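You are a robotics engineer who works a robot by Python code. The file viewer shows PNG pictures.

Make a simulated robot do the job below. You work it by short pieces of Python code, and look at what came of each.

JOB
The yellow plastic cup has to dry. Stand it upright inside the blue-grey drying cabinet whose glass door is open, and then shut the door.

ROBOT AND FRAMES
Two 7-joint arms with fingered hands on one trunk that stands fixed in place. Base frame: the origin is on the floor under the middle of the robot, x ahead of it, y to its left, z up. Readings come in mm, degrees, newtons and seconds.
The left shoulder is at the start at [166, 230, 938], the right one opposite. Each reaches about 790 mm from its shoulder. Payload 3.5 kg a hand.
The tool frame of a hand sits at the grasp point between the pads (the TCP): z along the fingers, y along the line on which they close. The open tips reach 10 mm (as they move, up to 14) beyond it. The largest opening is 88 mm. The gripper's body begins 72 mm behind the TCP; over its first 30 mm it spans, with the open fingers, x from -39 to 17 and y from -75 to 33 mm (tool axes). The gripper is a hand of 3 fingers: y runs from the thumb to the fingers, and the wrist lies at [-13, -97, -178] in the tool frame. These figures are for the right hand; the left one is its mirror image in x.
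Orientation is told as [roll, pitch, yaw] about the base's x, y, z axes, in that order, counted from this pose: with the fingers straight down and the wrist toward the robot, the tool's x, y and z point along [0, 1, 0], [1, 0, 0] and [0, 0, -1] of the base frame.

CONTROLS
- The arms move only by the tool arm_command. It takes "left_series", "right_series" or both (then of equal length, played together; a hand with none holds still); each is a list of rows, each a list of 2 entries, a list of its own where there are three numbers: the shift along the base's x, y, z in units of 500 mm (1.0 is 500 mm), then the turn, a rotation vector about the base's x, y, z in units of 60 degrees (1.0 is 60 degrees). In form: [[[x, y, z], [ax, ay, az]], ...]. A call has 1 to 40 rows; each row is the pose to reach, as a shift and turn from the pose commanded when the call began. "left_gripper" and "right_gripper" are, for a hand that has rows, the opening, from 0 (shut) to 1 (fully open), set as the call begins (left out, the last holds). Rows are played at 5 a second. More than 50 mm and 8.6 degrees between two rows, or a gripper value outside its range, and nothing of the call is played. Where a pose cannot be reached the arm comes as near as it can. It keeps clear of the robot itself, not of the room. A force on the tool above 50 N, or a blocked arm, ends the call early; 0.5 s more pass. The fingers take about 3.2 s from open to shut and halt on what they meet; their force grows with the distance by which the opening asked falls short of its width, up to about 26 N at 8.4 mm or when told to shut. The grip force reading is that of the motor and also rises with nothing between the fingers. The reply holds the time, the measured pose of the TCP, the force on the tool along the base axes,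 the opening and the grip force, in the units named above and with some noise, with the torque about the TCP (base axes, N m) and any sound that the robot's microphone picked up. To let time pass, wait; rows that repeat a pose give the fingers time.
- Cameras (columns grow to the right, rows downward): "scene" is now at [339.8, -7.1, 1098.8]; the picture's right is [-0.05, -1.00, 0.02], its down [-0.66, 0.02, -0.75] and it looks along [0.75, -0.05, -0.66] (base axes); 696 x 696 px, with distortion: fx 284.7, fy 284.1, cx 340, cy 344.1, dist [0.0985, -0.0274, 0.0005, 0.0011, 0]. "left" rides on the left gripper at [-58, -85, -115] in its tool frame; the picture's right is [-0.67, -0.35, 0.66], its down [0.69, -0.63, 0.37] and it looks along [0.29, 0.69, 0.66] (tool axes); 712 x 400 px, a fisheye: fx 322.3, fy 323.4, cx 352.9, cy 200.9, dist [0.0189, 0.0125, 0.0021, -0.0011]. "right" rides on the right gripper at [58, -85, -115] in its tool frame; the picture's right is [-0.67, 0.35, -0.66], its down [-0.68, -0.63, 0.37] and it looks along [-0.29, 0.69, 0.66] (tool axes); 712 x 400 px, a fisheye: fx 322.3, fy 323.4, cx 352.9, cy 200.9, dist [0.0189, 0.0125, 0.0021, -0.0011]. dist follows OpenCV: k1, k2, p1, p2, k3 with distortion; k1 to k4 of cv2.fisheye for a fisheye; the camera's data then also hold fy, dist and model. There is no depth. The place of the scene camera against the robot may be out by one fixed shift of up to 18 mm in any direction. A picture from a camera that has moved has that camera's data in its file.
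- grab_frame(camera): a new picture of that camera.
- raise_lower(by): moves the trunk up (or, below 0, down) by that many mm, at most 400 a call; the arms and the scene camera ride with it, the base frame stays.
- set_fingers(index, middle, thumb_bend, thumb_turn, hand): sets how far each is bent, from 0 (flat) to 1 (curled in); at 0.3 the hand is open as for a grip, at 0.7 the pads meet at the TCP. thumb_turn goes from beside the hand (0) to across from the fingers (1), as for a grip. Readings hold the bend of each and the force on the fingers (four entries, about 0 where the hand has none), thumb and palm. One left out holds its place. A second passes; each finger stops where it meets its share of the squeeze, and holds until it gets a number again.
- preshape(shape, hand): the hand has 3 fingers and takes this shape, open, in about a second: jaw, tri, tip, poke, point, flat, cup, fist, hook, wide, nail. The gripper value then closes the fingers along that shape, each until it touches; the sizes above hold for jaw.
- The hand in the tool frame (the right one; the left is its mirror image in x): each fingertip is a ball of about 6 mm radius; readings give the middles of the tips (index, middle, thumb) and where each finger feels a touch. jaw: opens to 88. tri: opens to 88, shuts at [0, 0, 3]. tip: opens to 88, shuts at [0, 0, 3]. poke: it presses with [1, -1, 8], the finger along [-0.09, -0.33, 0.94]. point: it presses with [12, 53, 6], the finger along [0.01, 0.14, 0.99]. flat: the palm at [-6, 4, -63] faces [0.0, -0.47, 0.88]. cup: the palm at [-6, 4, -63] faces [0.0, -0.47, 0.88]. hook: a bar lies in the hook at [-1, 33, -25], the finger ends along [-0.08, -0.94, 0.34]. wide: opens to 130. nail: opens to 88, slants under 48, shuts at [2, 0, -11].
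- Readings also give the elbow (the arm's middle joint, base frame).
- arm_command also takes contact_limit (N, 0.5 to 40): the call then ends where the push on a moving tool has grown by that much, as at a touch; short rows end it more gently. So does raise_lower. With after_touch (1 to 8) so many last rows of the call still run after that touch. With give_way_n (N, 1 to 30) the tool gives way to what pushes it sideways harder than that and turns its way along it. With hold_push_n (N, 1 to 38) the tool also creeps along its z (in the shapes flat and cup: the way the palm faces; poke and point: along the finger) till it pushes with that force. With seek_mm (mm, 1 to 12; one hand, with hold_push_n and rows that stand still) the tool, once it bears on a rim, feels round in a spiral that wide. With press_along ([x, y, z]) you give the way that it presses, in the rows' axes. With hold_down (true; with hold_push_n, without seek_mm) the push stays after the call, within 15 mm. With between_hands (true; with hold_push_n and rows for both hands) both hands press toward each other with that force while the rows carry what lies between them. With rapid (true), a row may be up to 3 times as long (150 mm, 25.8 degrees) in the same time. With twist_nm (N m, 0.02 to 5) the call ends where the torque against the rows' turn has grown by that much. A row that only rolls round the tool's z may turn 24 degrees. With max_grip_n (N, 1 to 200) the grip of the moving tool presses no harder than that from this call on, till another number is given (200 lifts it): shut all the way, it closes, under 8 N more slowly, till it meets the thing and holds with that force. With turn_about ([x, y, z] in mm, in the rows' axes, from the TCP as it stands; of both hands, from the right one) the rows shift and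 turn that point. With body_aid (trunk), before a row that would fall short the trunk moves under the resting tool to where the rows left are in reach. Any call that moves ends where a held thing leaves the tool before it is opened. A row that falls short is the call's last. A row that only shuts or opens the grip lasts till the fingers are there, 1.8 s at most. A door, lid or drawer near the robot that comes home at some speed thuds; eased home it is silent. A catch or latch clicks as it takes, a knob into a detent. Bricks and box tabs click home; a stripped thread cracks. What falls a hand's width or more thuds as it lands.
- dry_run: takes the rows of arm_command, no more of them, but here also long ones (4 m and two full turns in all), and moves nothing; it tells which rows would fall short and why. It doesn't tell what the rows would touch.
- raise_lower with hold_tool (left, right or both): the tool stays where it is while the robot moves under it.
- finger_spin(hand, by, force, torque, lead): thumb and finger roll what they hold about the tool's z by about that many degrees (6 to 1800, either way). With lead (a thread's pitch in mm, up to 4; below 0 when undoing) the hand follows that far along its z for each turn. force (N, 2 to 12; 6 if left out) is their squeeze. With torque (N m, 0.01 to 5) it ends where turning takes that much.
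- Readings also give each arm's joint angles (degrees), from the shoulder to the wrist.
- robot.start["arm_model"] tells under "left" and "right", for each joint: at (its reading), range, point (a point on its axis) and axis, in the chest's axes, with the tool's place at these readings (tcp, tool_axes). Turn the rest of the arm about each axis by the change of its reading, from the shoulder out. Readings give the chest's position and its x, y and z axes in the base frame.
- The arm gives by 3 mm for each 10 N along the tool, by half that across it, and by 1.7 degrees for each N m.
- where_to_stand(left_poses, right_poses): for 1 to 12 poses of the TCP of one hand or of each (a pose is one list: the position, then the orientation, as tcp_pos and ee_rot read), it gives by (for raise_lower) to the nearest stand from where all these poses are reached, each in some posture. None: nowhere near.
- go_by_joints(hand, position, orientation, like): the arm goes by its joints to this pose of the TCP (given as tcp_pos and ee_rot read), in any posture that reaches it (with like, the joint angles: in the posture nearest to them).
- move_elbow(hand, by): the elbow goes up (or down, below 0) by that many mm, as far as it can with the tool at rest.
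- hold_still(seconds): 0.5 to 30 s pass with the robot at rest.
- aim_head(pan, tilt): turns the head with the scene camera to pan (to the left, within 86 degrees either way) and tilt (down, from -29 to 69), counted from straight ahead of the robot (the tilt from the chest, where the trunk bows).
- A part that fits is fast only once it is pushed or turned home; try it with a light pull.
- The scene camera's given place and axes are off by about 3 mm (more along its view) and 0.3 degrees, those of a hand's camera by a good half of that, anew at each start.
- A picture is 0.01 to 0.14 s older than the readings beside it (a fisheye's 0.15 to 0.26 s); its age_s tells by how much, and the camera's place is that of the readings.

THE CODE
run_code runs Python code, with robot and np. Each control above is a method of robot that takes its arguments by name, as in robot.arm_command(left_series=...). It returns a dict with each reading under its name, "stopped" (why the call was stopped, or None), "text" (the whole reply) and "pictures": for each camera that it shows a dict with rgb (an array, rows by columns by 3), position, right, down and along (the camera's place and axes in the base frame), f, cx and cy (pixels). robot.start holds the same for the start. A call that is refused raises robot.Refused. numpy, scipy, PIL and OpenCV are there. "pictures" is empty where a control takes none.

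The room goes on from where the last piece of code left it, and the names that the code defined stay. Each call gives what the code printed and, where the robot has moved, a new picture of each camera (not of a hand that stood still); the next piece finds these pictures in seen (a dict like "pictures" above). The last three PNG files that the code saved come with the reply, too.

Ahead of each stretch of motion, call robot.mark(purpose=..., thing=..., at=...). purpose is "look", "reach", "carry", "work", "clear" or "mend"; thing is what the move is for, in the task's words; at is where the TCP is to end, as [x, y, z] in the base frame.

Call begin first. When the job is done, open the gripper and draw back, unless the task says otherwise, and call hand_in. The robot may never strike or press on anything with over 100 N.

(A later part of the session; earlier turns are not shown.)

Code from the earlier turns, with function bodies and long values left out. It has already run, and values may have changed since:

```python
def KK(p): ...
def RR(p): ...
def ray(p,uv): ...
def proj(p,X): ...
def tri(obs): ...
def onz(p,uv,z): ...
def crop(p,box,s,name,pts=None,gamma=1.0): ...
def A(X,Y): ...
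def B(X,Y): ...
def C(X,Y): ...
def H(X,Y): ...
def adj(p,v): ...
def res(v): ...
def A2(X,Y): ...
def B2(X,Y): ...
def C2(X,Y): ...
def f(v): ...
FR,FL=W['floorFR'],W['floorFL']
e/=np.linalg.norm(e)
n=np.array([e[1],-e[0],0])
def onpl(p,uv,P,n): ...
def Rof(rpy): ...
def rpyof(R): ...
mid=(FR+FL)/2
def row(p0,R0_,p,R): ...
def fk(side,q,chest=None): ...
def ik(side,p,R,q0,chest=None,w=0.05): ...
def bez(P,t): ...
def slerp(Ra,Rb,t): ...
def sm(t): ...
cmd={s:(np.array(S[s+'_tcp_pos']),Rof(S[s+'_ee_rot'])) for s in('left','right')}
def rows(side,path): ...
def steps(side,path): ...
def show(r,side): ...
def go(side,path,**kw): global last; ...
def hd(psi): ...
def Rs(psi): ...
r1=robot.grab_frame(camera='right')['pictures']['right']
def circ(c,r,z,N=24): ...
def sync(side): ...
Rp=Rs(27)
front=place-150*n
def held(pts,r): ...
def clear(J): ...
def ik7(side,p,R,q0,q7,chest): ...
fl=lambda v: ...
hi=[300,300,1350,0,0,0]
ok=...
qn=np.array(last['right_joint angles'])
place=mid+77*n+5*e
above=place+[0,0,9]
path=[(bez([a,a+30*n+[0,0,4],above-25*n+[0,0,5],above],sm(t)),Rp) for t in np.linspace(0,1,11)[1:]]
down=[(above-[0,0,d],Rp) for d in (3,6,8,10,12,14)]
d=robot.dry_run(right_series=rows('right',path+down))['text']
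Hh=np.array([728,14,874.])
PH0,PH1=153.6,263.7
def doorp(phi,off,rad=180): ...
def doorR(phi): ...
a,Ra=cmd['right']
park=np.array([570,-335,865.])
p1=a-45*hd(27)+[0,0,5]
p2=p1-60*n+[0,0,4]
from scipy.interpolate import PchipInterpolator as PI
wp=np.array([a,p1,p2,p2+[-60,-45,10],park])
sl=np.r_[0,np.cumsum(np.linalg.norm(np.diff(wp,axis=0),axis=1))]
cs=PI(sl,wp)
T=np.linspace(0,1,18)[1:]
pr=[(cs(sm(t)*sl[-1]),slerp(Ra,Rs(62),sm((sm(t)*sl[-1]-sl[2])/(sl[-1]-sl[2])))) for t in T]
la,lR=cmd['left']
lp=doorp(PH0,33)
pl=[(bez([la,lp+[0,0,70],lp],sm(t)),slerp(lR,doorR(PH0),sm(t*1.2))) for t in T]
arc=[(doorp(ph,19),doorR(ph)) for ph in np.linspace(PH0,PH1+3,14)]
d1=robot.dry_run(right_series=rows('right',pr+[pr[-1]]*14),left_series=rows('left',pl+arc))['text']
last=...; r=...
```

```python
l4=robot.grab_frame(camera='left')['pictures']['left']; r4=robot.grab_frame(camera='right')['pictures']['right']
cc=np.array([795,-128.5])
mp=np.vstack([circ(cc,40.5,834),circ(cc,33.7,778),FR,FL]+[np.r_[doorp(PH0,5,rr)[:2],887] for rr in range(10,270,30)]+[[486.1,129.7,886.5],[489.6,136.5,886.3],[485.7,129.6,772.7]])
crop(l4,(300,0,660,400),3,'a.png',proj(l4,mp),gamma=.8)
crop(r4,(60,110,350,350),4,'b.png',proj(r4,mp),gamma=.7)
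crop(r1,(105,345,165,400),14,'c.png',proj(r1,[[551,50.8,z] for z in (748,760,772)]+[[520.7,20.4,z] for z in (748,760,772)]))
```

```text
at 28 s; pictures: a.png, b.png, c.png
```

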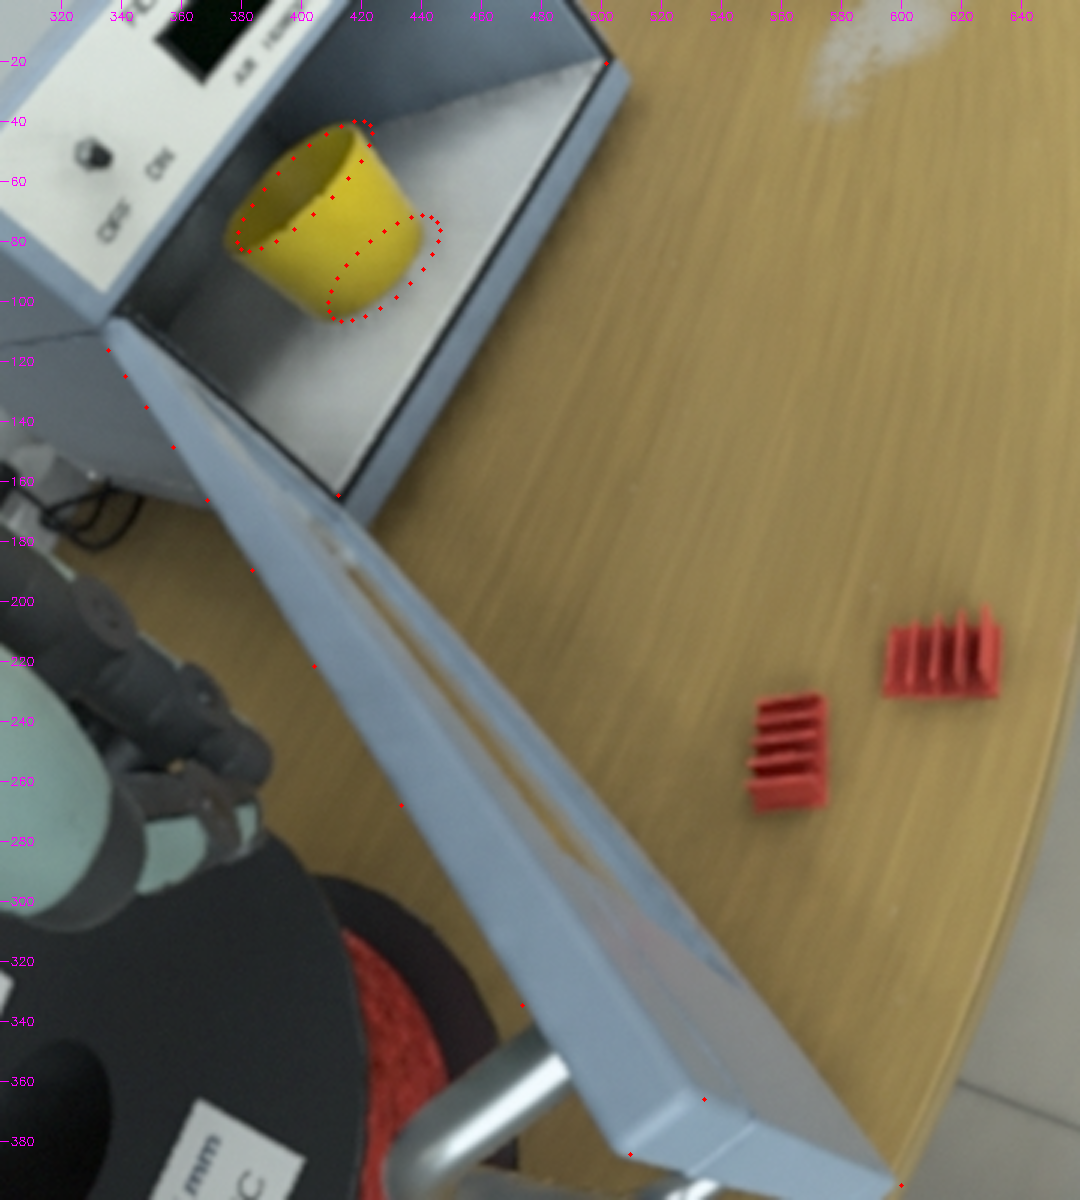

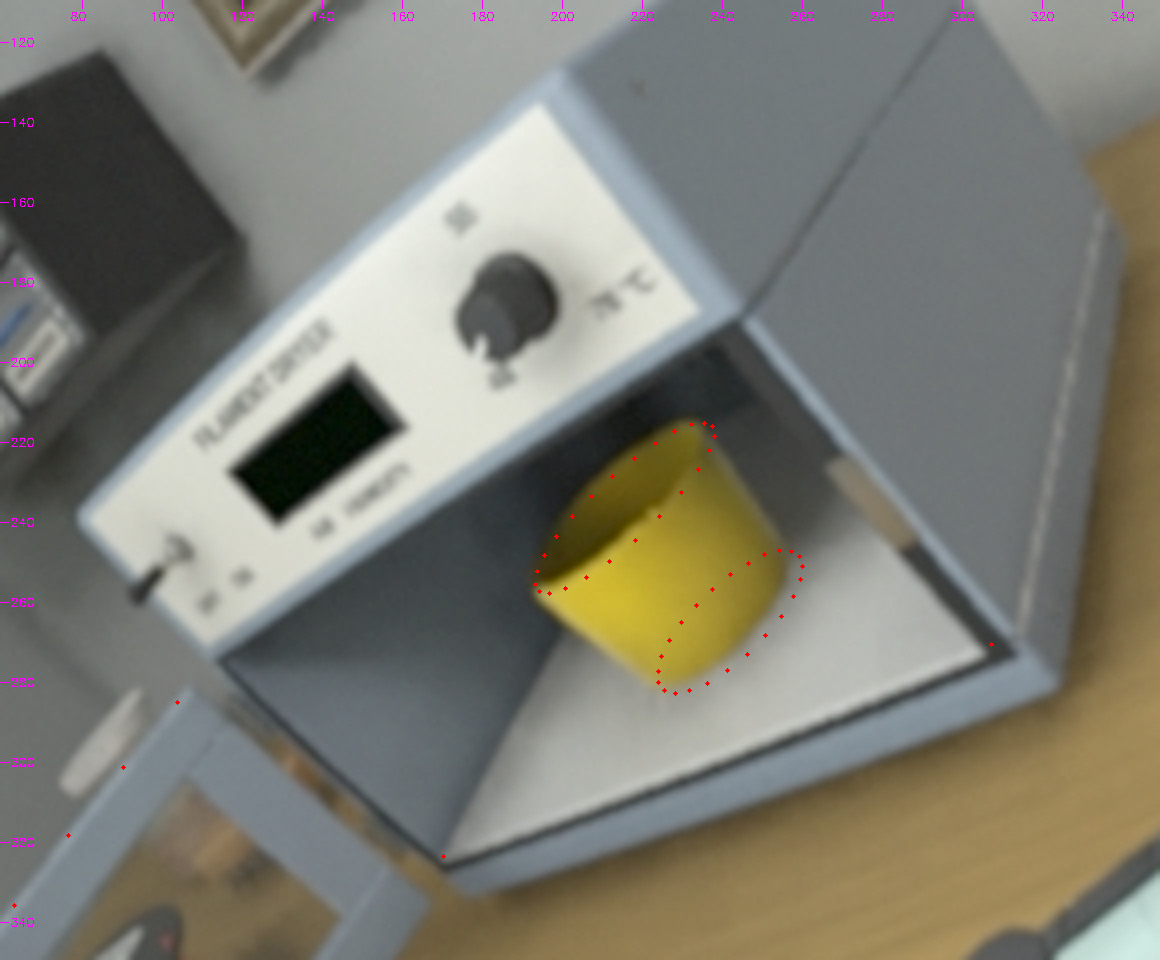

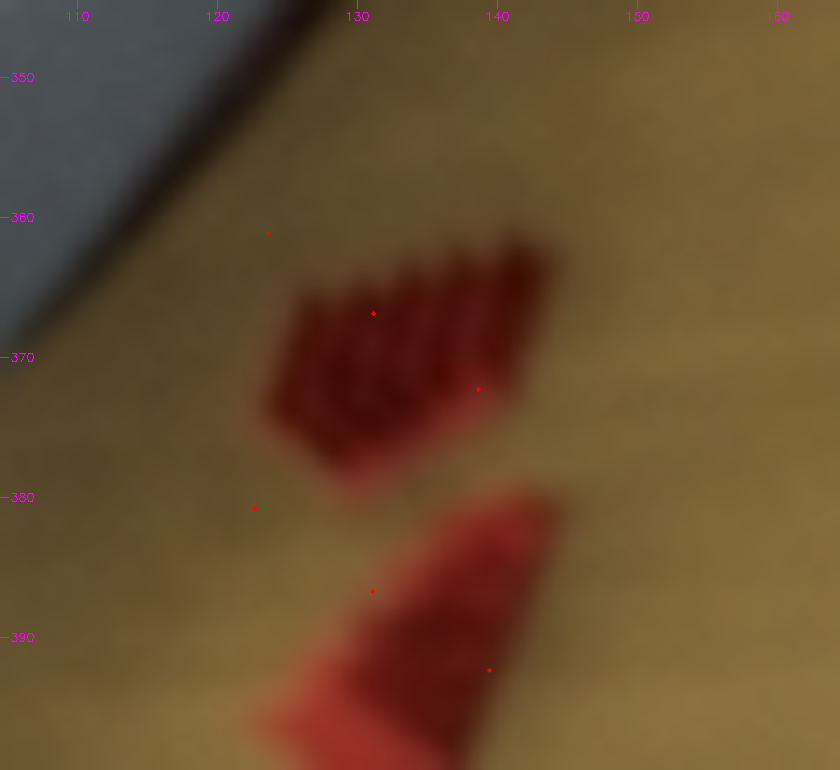

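```python
a=cmd['left'][0]
def trap(t,k=.2): 
    v=1/(1-k); return v*t*t/(2*k) if t<k else (1-v*(1-t)**2/(2*k) if t>1-k else v*(t-k/2))
ps=PH0-4.4; pe=255
off0=a-doorp(ps,19)
arc=[]
for t in np.linspace(0,1,24)[1:]:
    ph=ps+(pe-ps)*trap(t); arc.append((doorp(ph,19)+off0*(1-sm(t*6)),doorR(ph)))
home=[(doorp(ph,19),doorR(ph)) for ph in (257,259,261,262.5,263.7,264.7,265.7,266.7)]
d=robot.dry_run(left_series=rows('left',arc+home))['text']; print(d,steps('left',arc),off0)
if d.startswith('every'):
    robot.mark(purpose='work',thing='glass door of the drying cabinet',at=doorp(PH1,19).tolist())
    r=go('left',arc)
    if not r['stopped'] and np.linalg.norm(r['left_contact_force'])<10:
        r=go('left',home,contact_limit=6)
```

```text
every row is in reach
left fingertips at the last pose, as now bent (base frame): [[699.0, -172.0, 873.0], [706.0, -157.0, 873.0], [698.0, -163.0, 869.0]] (np.float64(18.15689255252026), np.float64(1.827883742052691)) [-3.1  0.4  3.5]
stopped None t 33.1
  left_tcp_pos [663.0, -155.5, 872.3]
  left_ee_rot [0.5, -47.3, -30.8]
  left_contact_force [0.5, 0.4, -0.2]
  left_moment [0.0, -0.03, 0.02]
  left_gripper_width 0.1
  left_finger_force 3.0
  left_shape jaw
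  left_bend [0.71, 0.71, 0.71, 1.0]
  left_finger forces [0.0, 0.1, 0.0, 0.1, 0.0, 0.1]
  left_fingertips [[-5.6, 2.1, 3.5], [9.7, 1.2, 3.2], [1.1, -4.0, 1.7]]
  left_joint angles [79.3, 16.7, -62.8, 78.3, -2.6, -50.1, 92.5]
  left_elbow [385.7, 221.7, 926.3]
  left joints allow a turn about the tool's z of [130.0, -60.0]
  trunk travel left (down, up) [-135.0, 319.0]
  chest position [54.5, -1.3, 1048.7]
  head pan, tilt [-3.3, 15.1]
stopped stopped in row 8 (left hand): the force on the tool changed by as much as was asked; the commanded pose now lies on the row's line, as far along as the tool got t 35.3
  left_tcp_pos [689.9, -163.8, 873.9]
  left_ee_rot [0.4, -50.2, -30.7]
  left_contact_force [-4.5, 1.7, 0.5]
  left_moment [-0.05, -0.06, 0.05]
  left_gripper_width 0.1
  left_finger_force 2.6
  left_shape jaw
  left_bend [0.71, 0.72, 0.71, 1.0]
  left_finger forces [0.0, 4.3, 0.0, 0.1, 0.0, 0.0]
  left_fingertips [[-5.6, 2.1, 3.5], [9.0, -1.3, 2.2], [0.1, -5.4, 2.7]]
  left_touch [None, [11.6, 14.7, -0.8], None]
  left_joint angles [80.9, 13.3, -62.4, 68.2, -11.7, -42.4, 96.9]
  left_elbow [385.0, 201.8, 929.4]
  left joints allow a turn about the tool's z of [100.0, -60.0]
  trunk travel left (down, up) [-136.0, 319.0]
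  chest position [53.4, -0.6, 1050.1]
  head pan, tilt [-3.3, 15.1]
  heard click
  stopped in row 8 (left hand) the force on the tool changed by as much as was asked; the commanded pose now lies on the row's line, as far along as the tool got
at 35 s; pictures: scene, left
```

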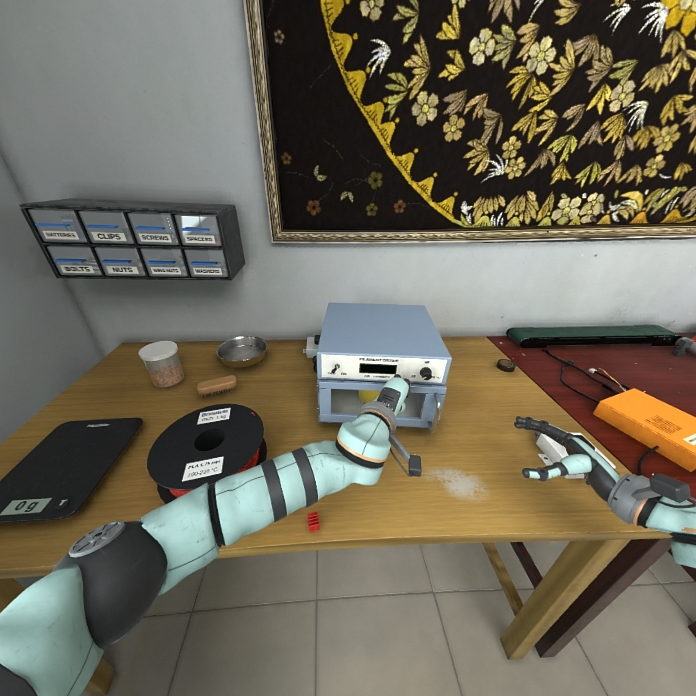

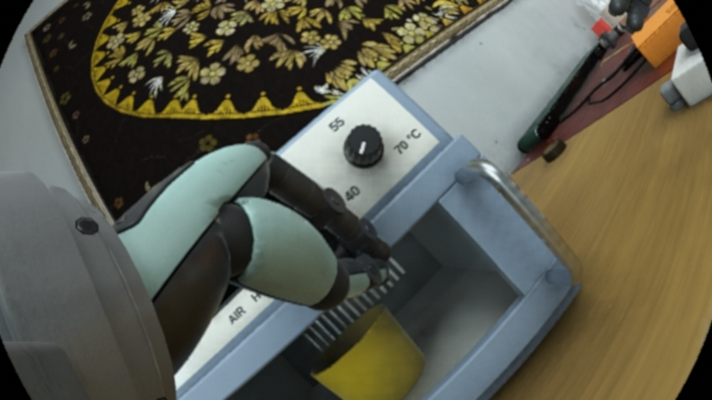

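```python
a,Ra=cmd['left']; end=np.array([560,-50,935.])
path=[(bez([a,a-70*n,end],sm(t)),slerp(Ra,Rof([0,-35,-30]),sm(t))) for t in np.linspace(0.16,1,9)]
d=robot.dry_run(left_series=rows('left',path))['text']; print(d,steps('left',path))
if d.startswith('every'):
    robot.mark(purpose='clear',thing='glass door of the drying cabinet',at=end.tolist())
    r=go('left',path,left_gripper=1.0)
l5=robot.grab_frame(camera='left')['pictures']['left']; r5=robot.grab_frame(camera='right')['pictures']['right']; s5=robot.grab_frame(camera='scene')['pictures']['scene']
crop(r5,(60,110,350,350),4,'b.png',gamma=.7)
crop(s5,(130,290,480,550),4,'c.png')
```

```text
every row is in reach
left fingertips at the last pose, as now bent (base frame): [[561.0, -56.0, 934.0], [566.0, -42.0, 933.0], [559.0, -48.0, 931.0]] (np.float64(31.317307840671216), np.float64(2.37932878985465))
stopped None t 37.5
  left_tcp_pos [562.1, -50.4, 935.0]
  left_ee_rot [0.1, -35.2, -30.3]
  left_contact_force [0.2, -0.2, 0.7]
  left_moment [0.02, -0.01, 0.0]
  left_gripper_width 79.9
  left_finger_force 0.1
  left_shape jaw
  left_bend [0.31, 0.3, 0.36, 0.97]
  left_finger forces [0.0, 0.0, 0.2, 0.1, 0.0, 0.0]
  left_fingertips [[-5.3, 49.0, 2.9], [8.8, 51.1, 3.4], [-0.2, -49.8, 1.3]]
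  left_joint angles [76.6, 37.3, -54.0, 118.8, 36.4, -81.3, 86.2]
  left_elbow [379.9, 328.5, 950.8]
  left joints allow a turn about the tool's z of [50.0, -80.0]
  trunk travel left (down, up) [-136.0, 319.0]
  chest position [53.8, -0.4, 1050.4]
  head pan, tilt [-3.3, 15.1]
at 40 s; pictures: scene, left, b.png, c.png
```

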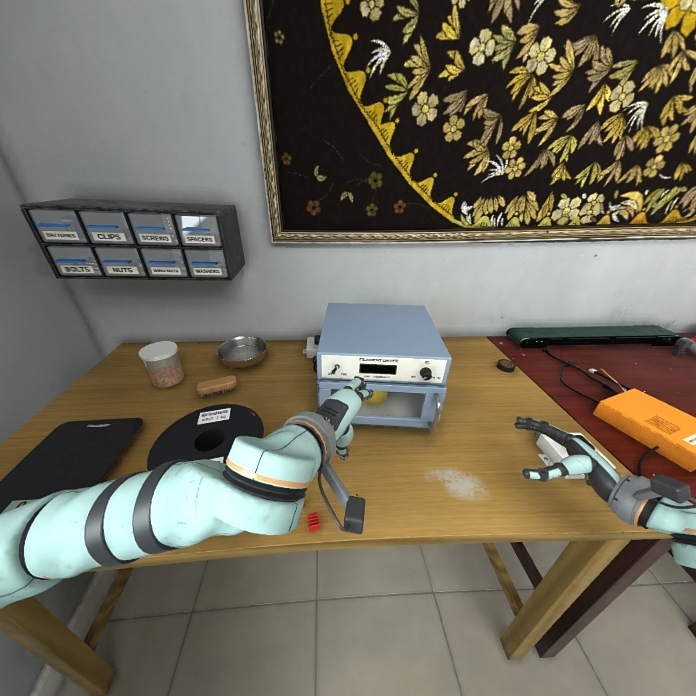

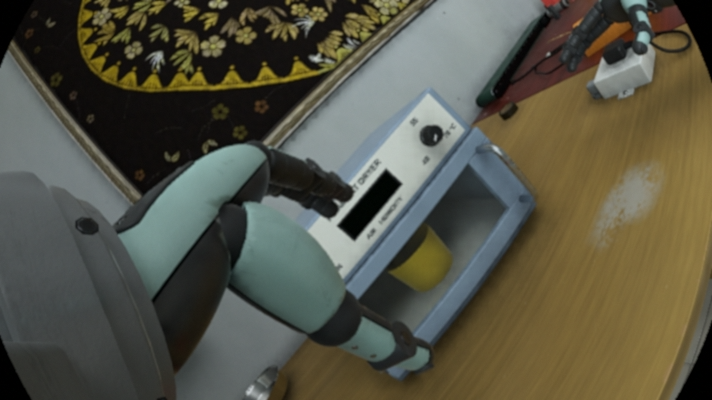

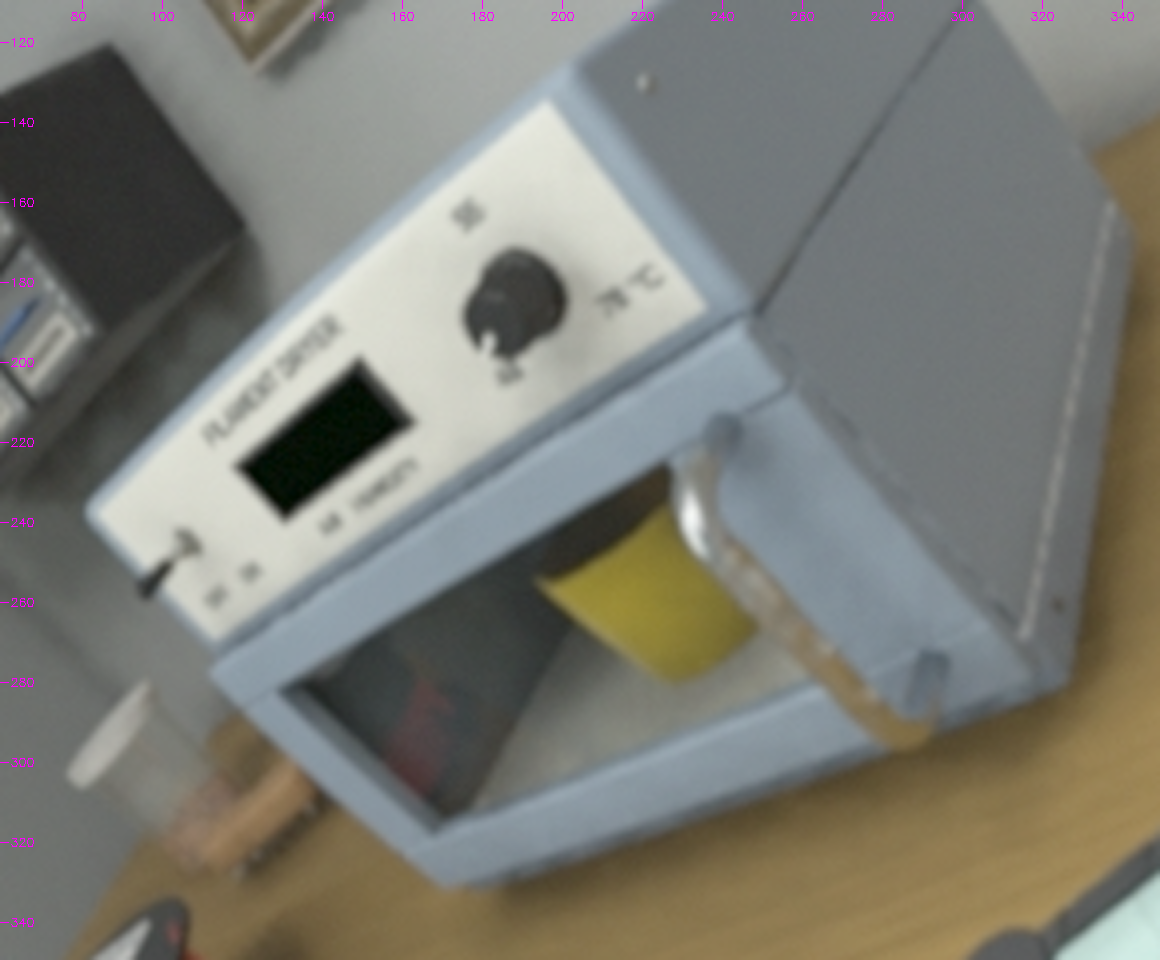

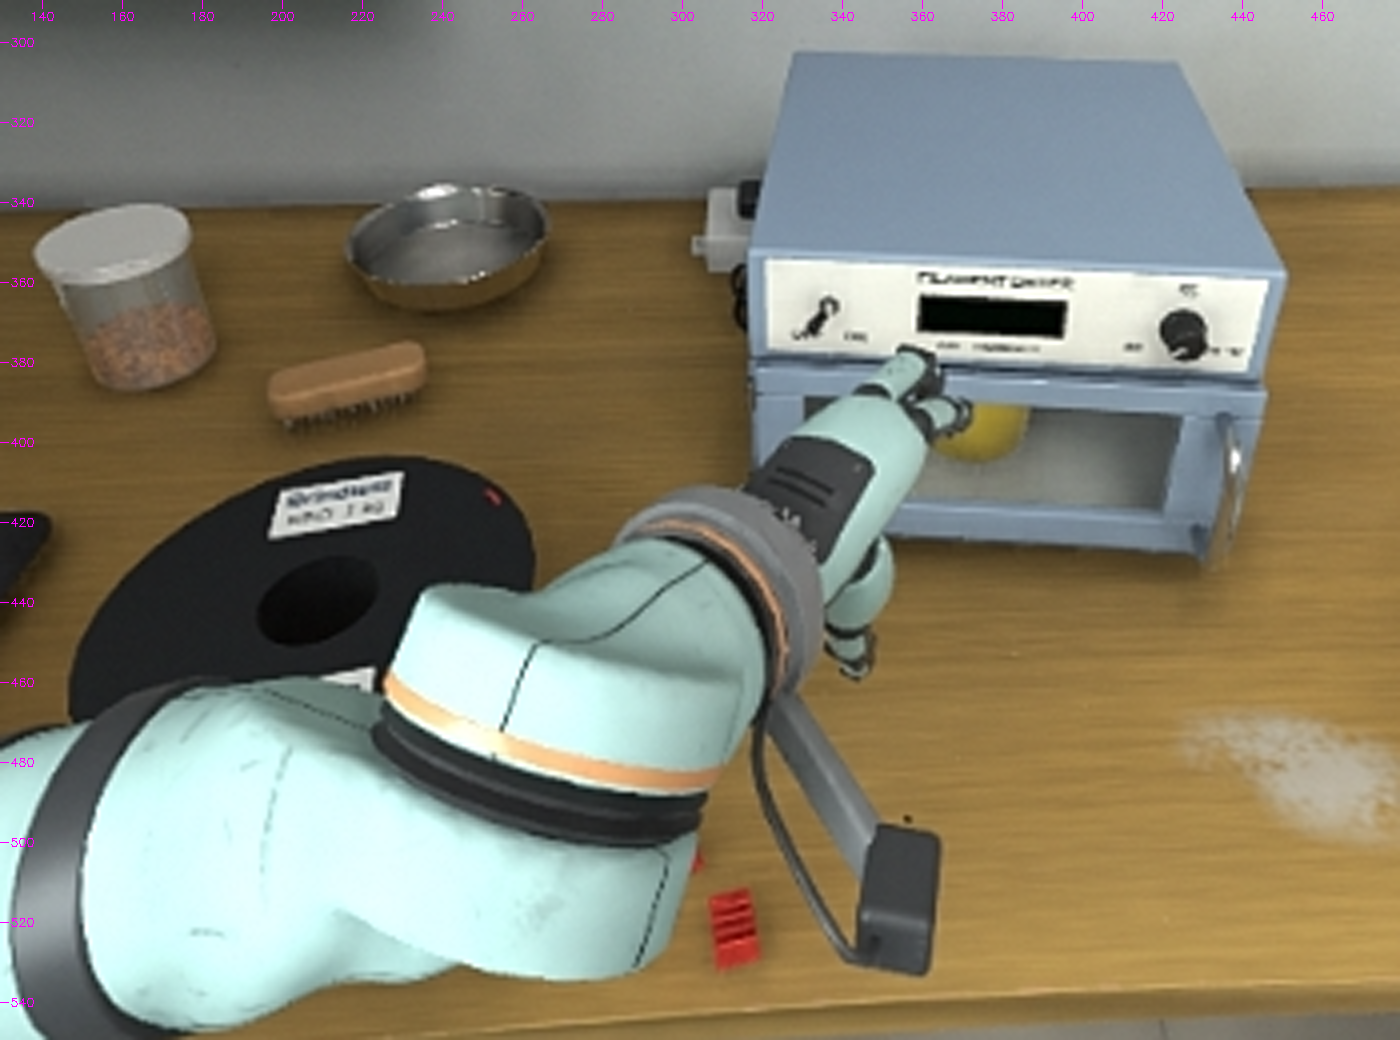

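Request:
hand_in()

```text
Handed in.
```

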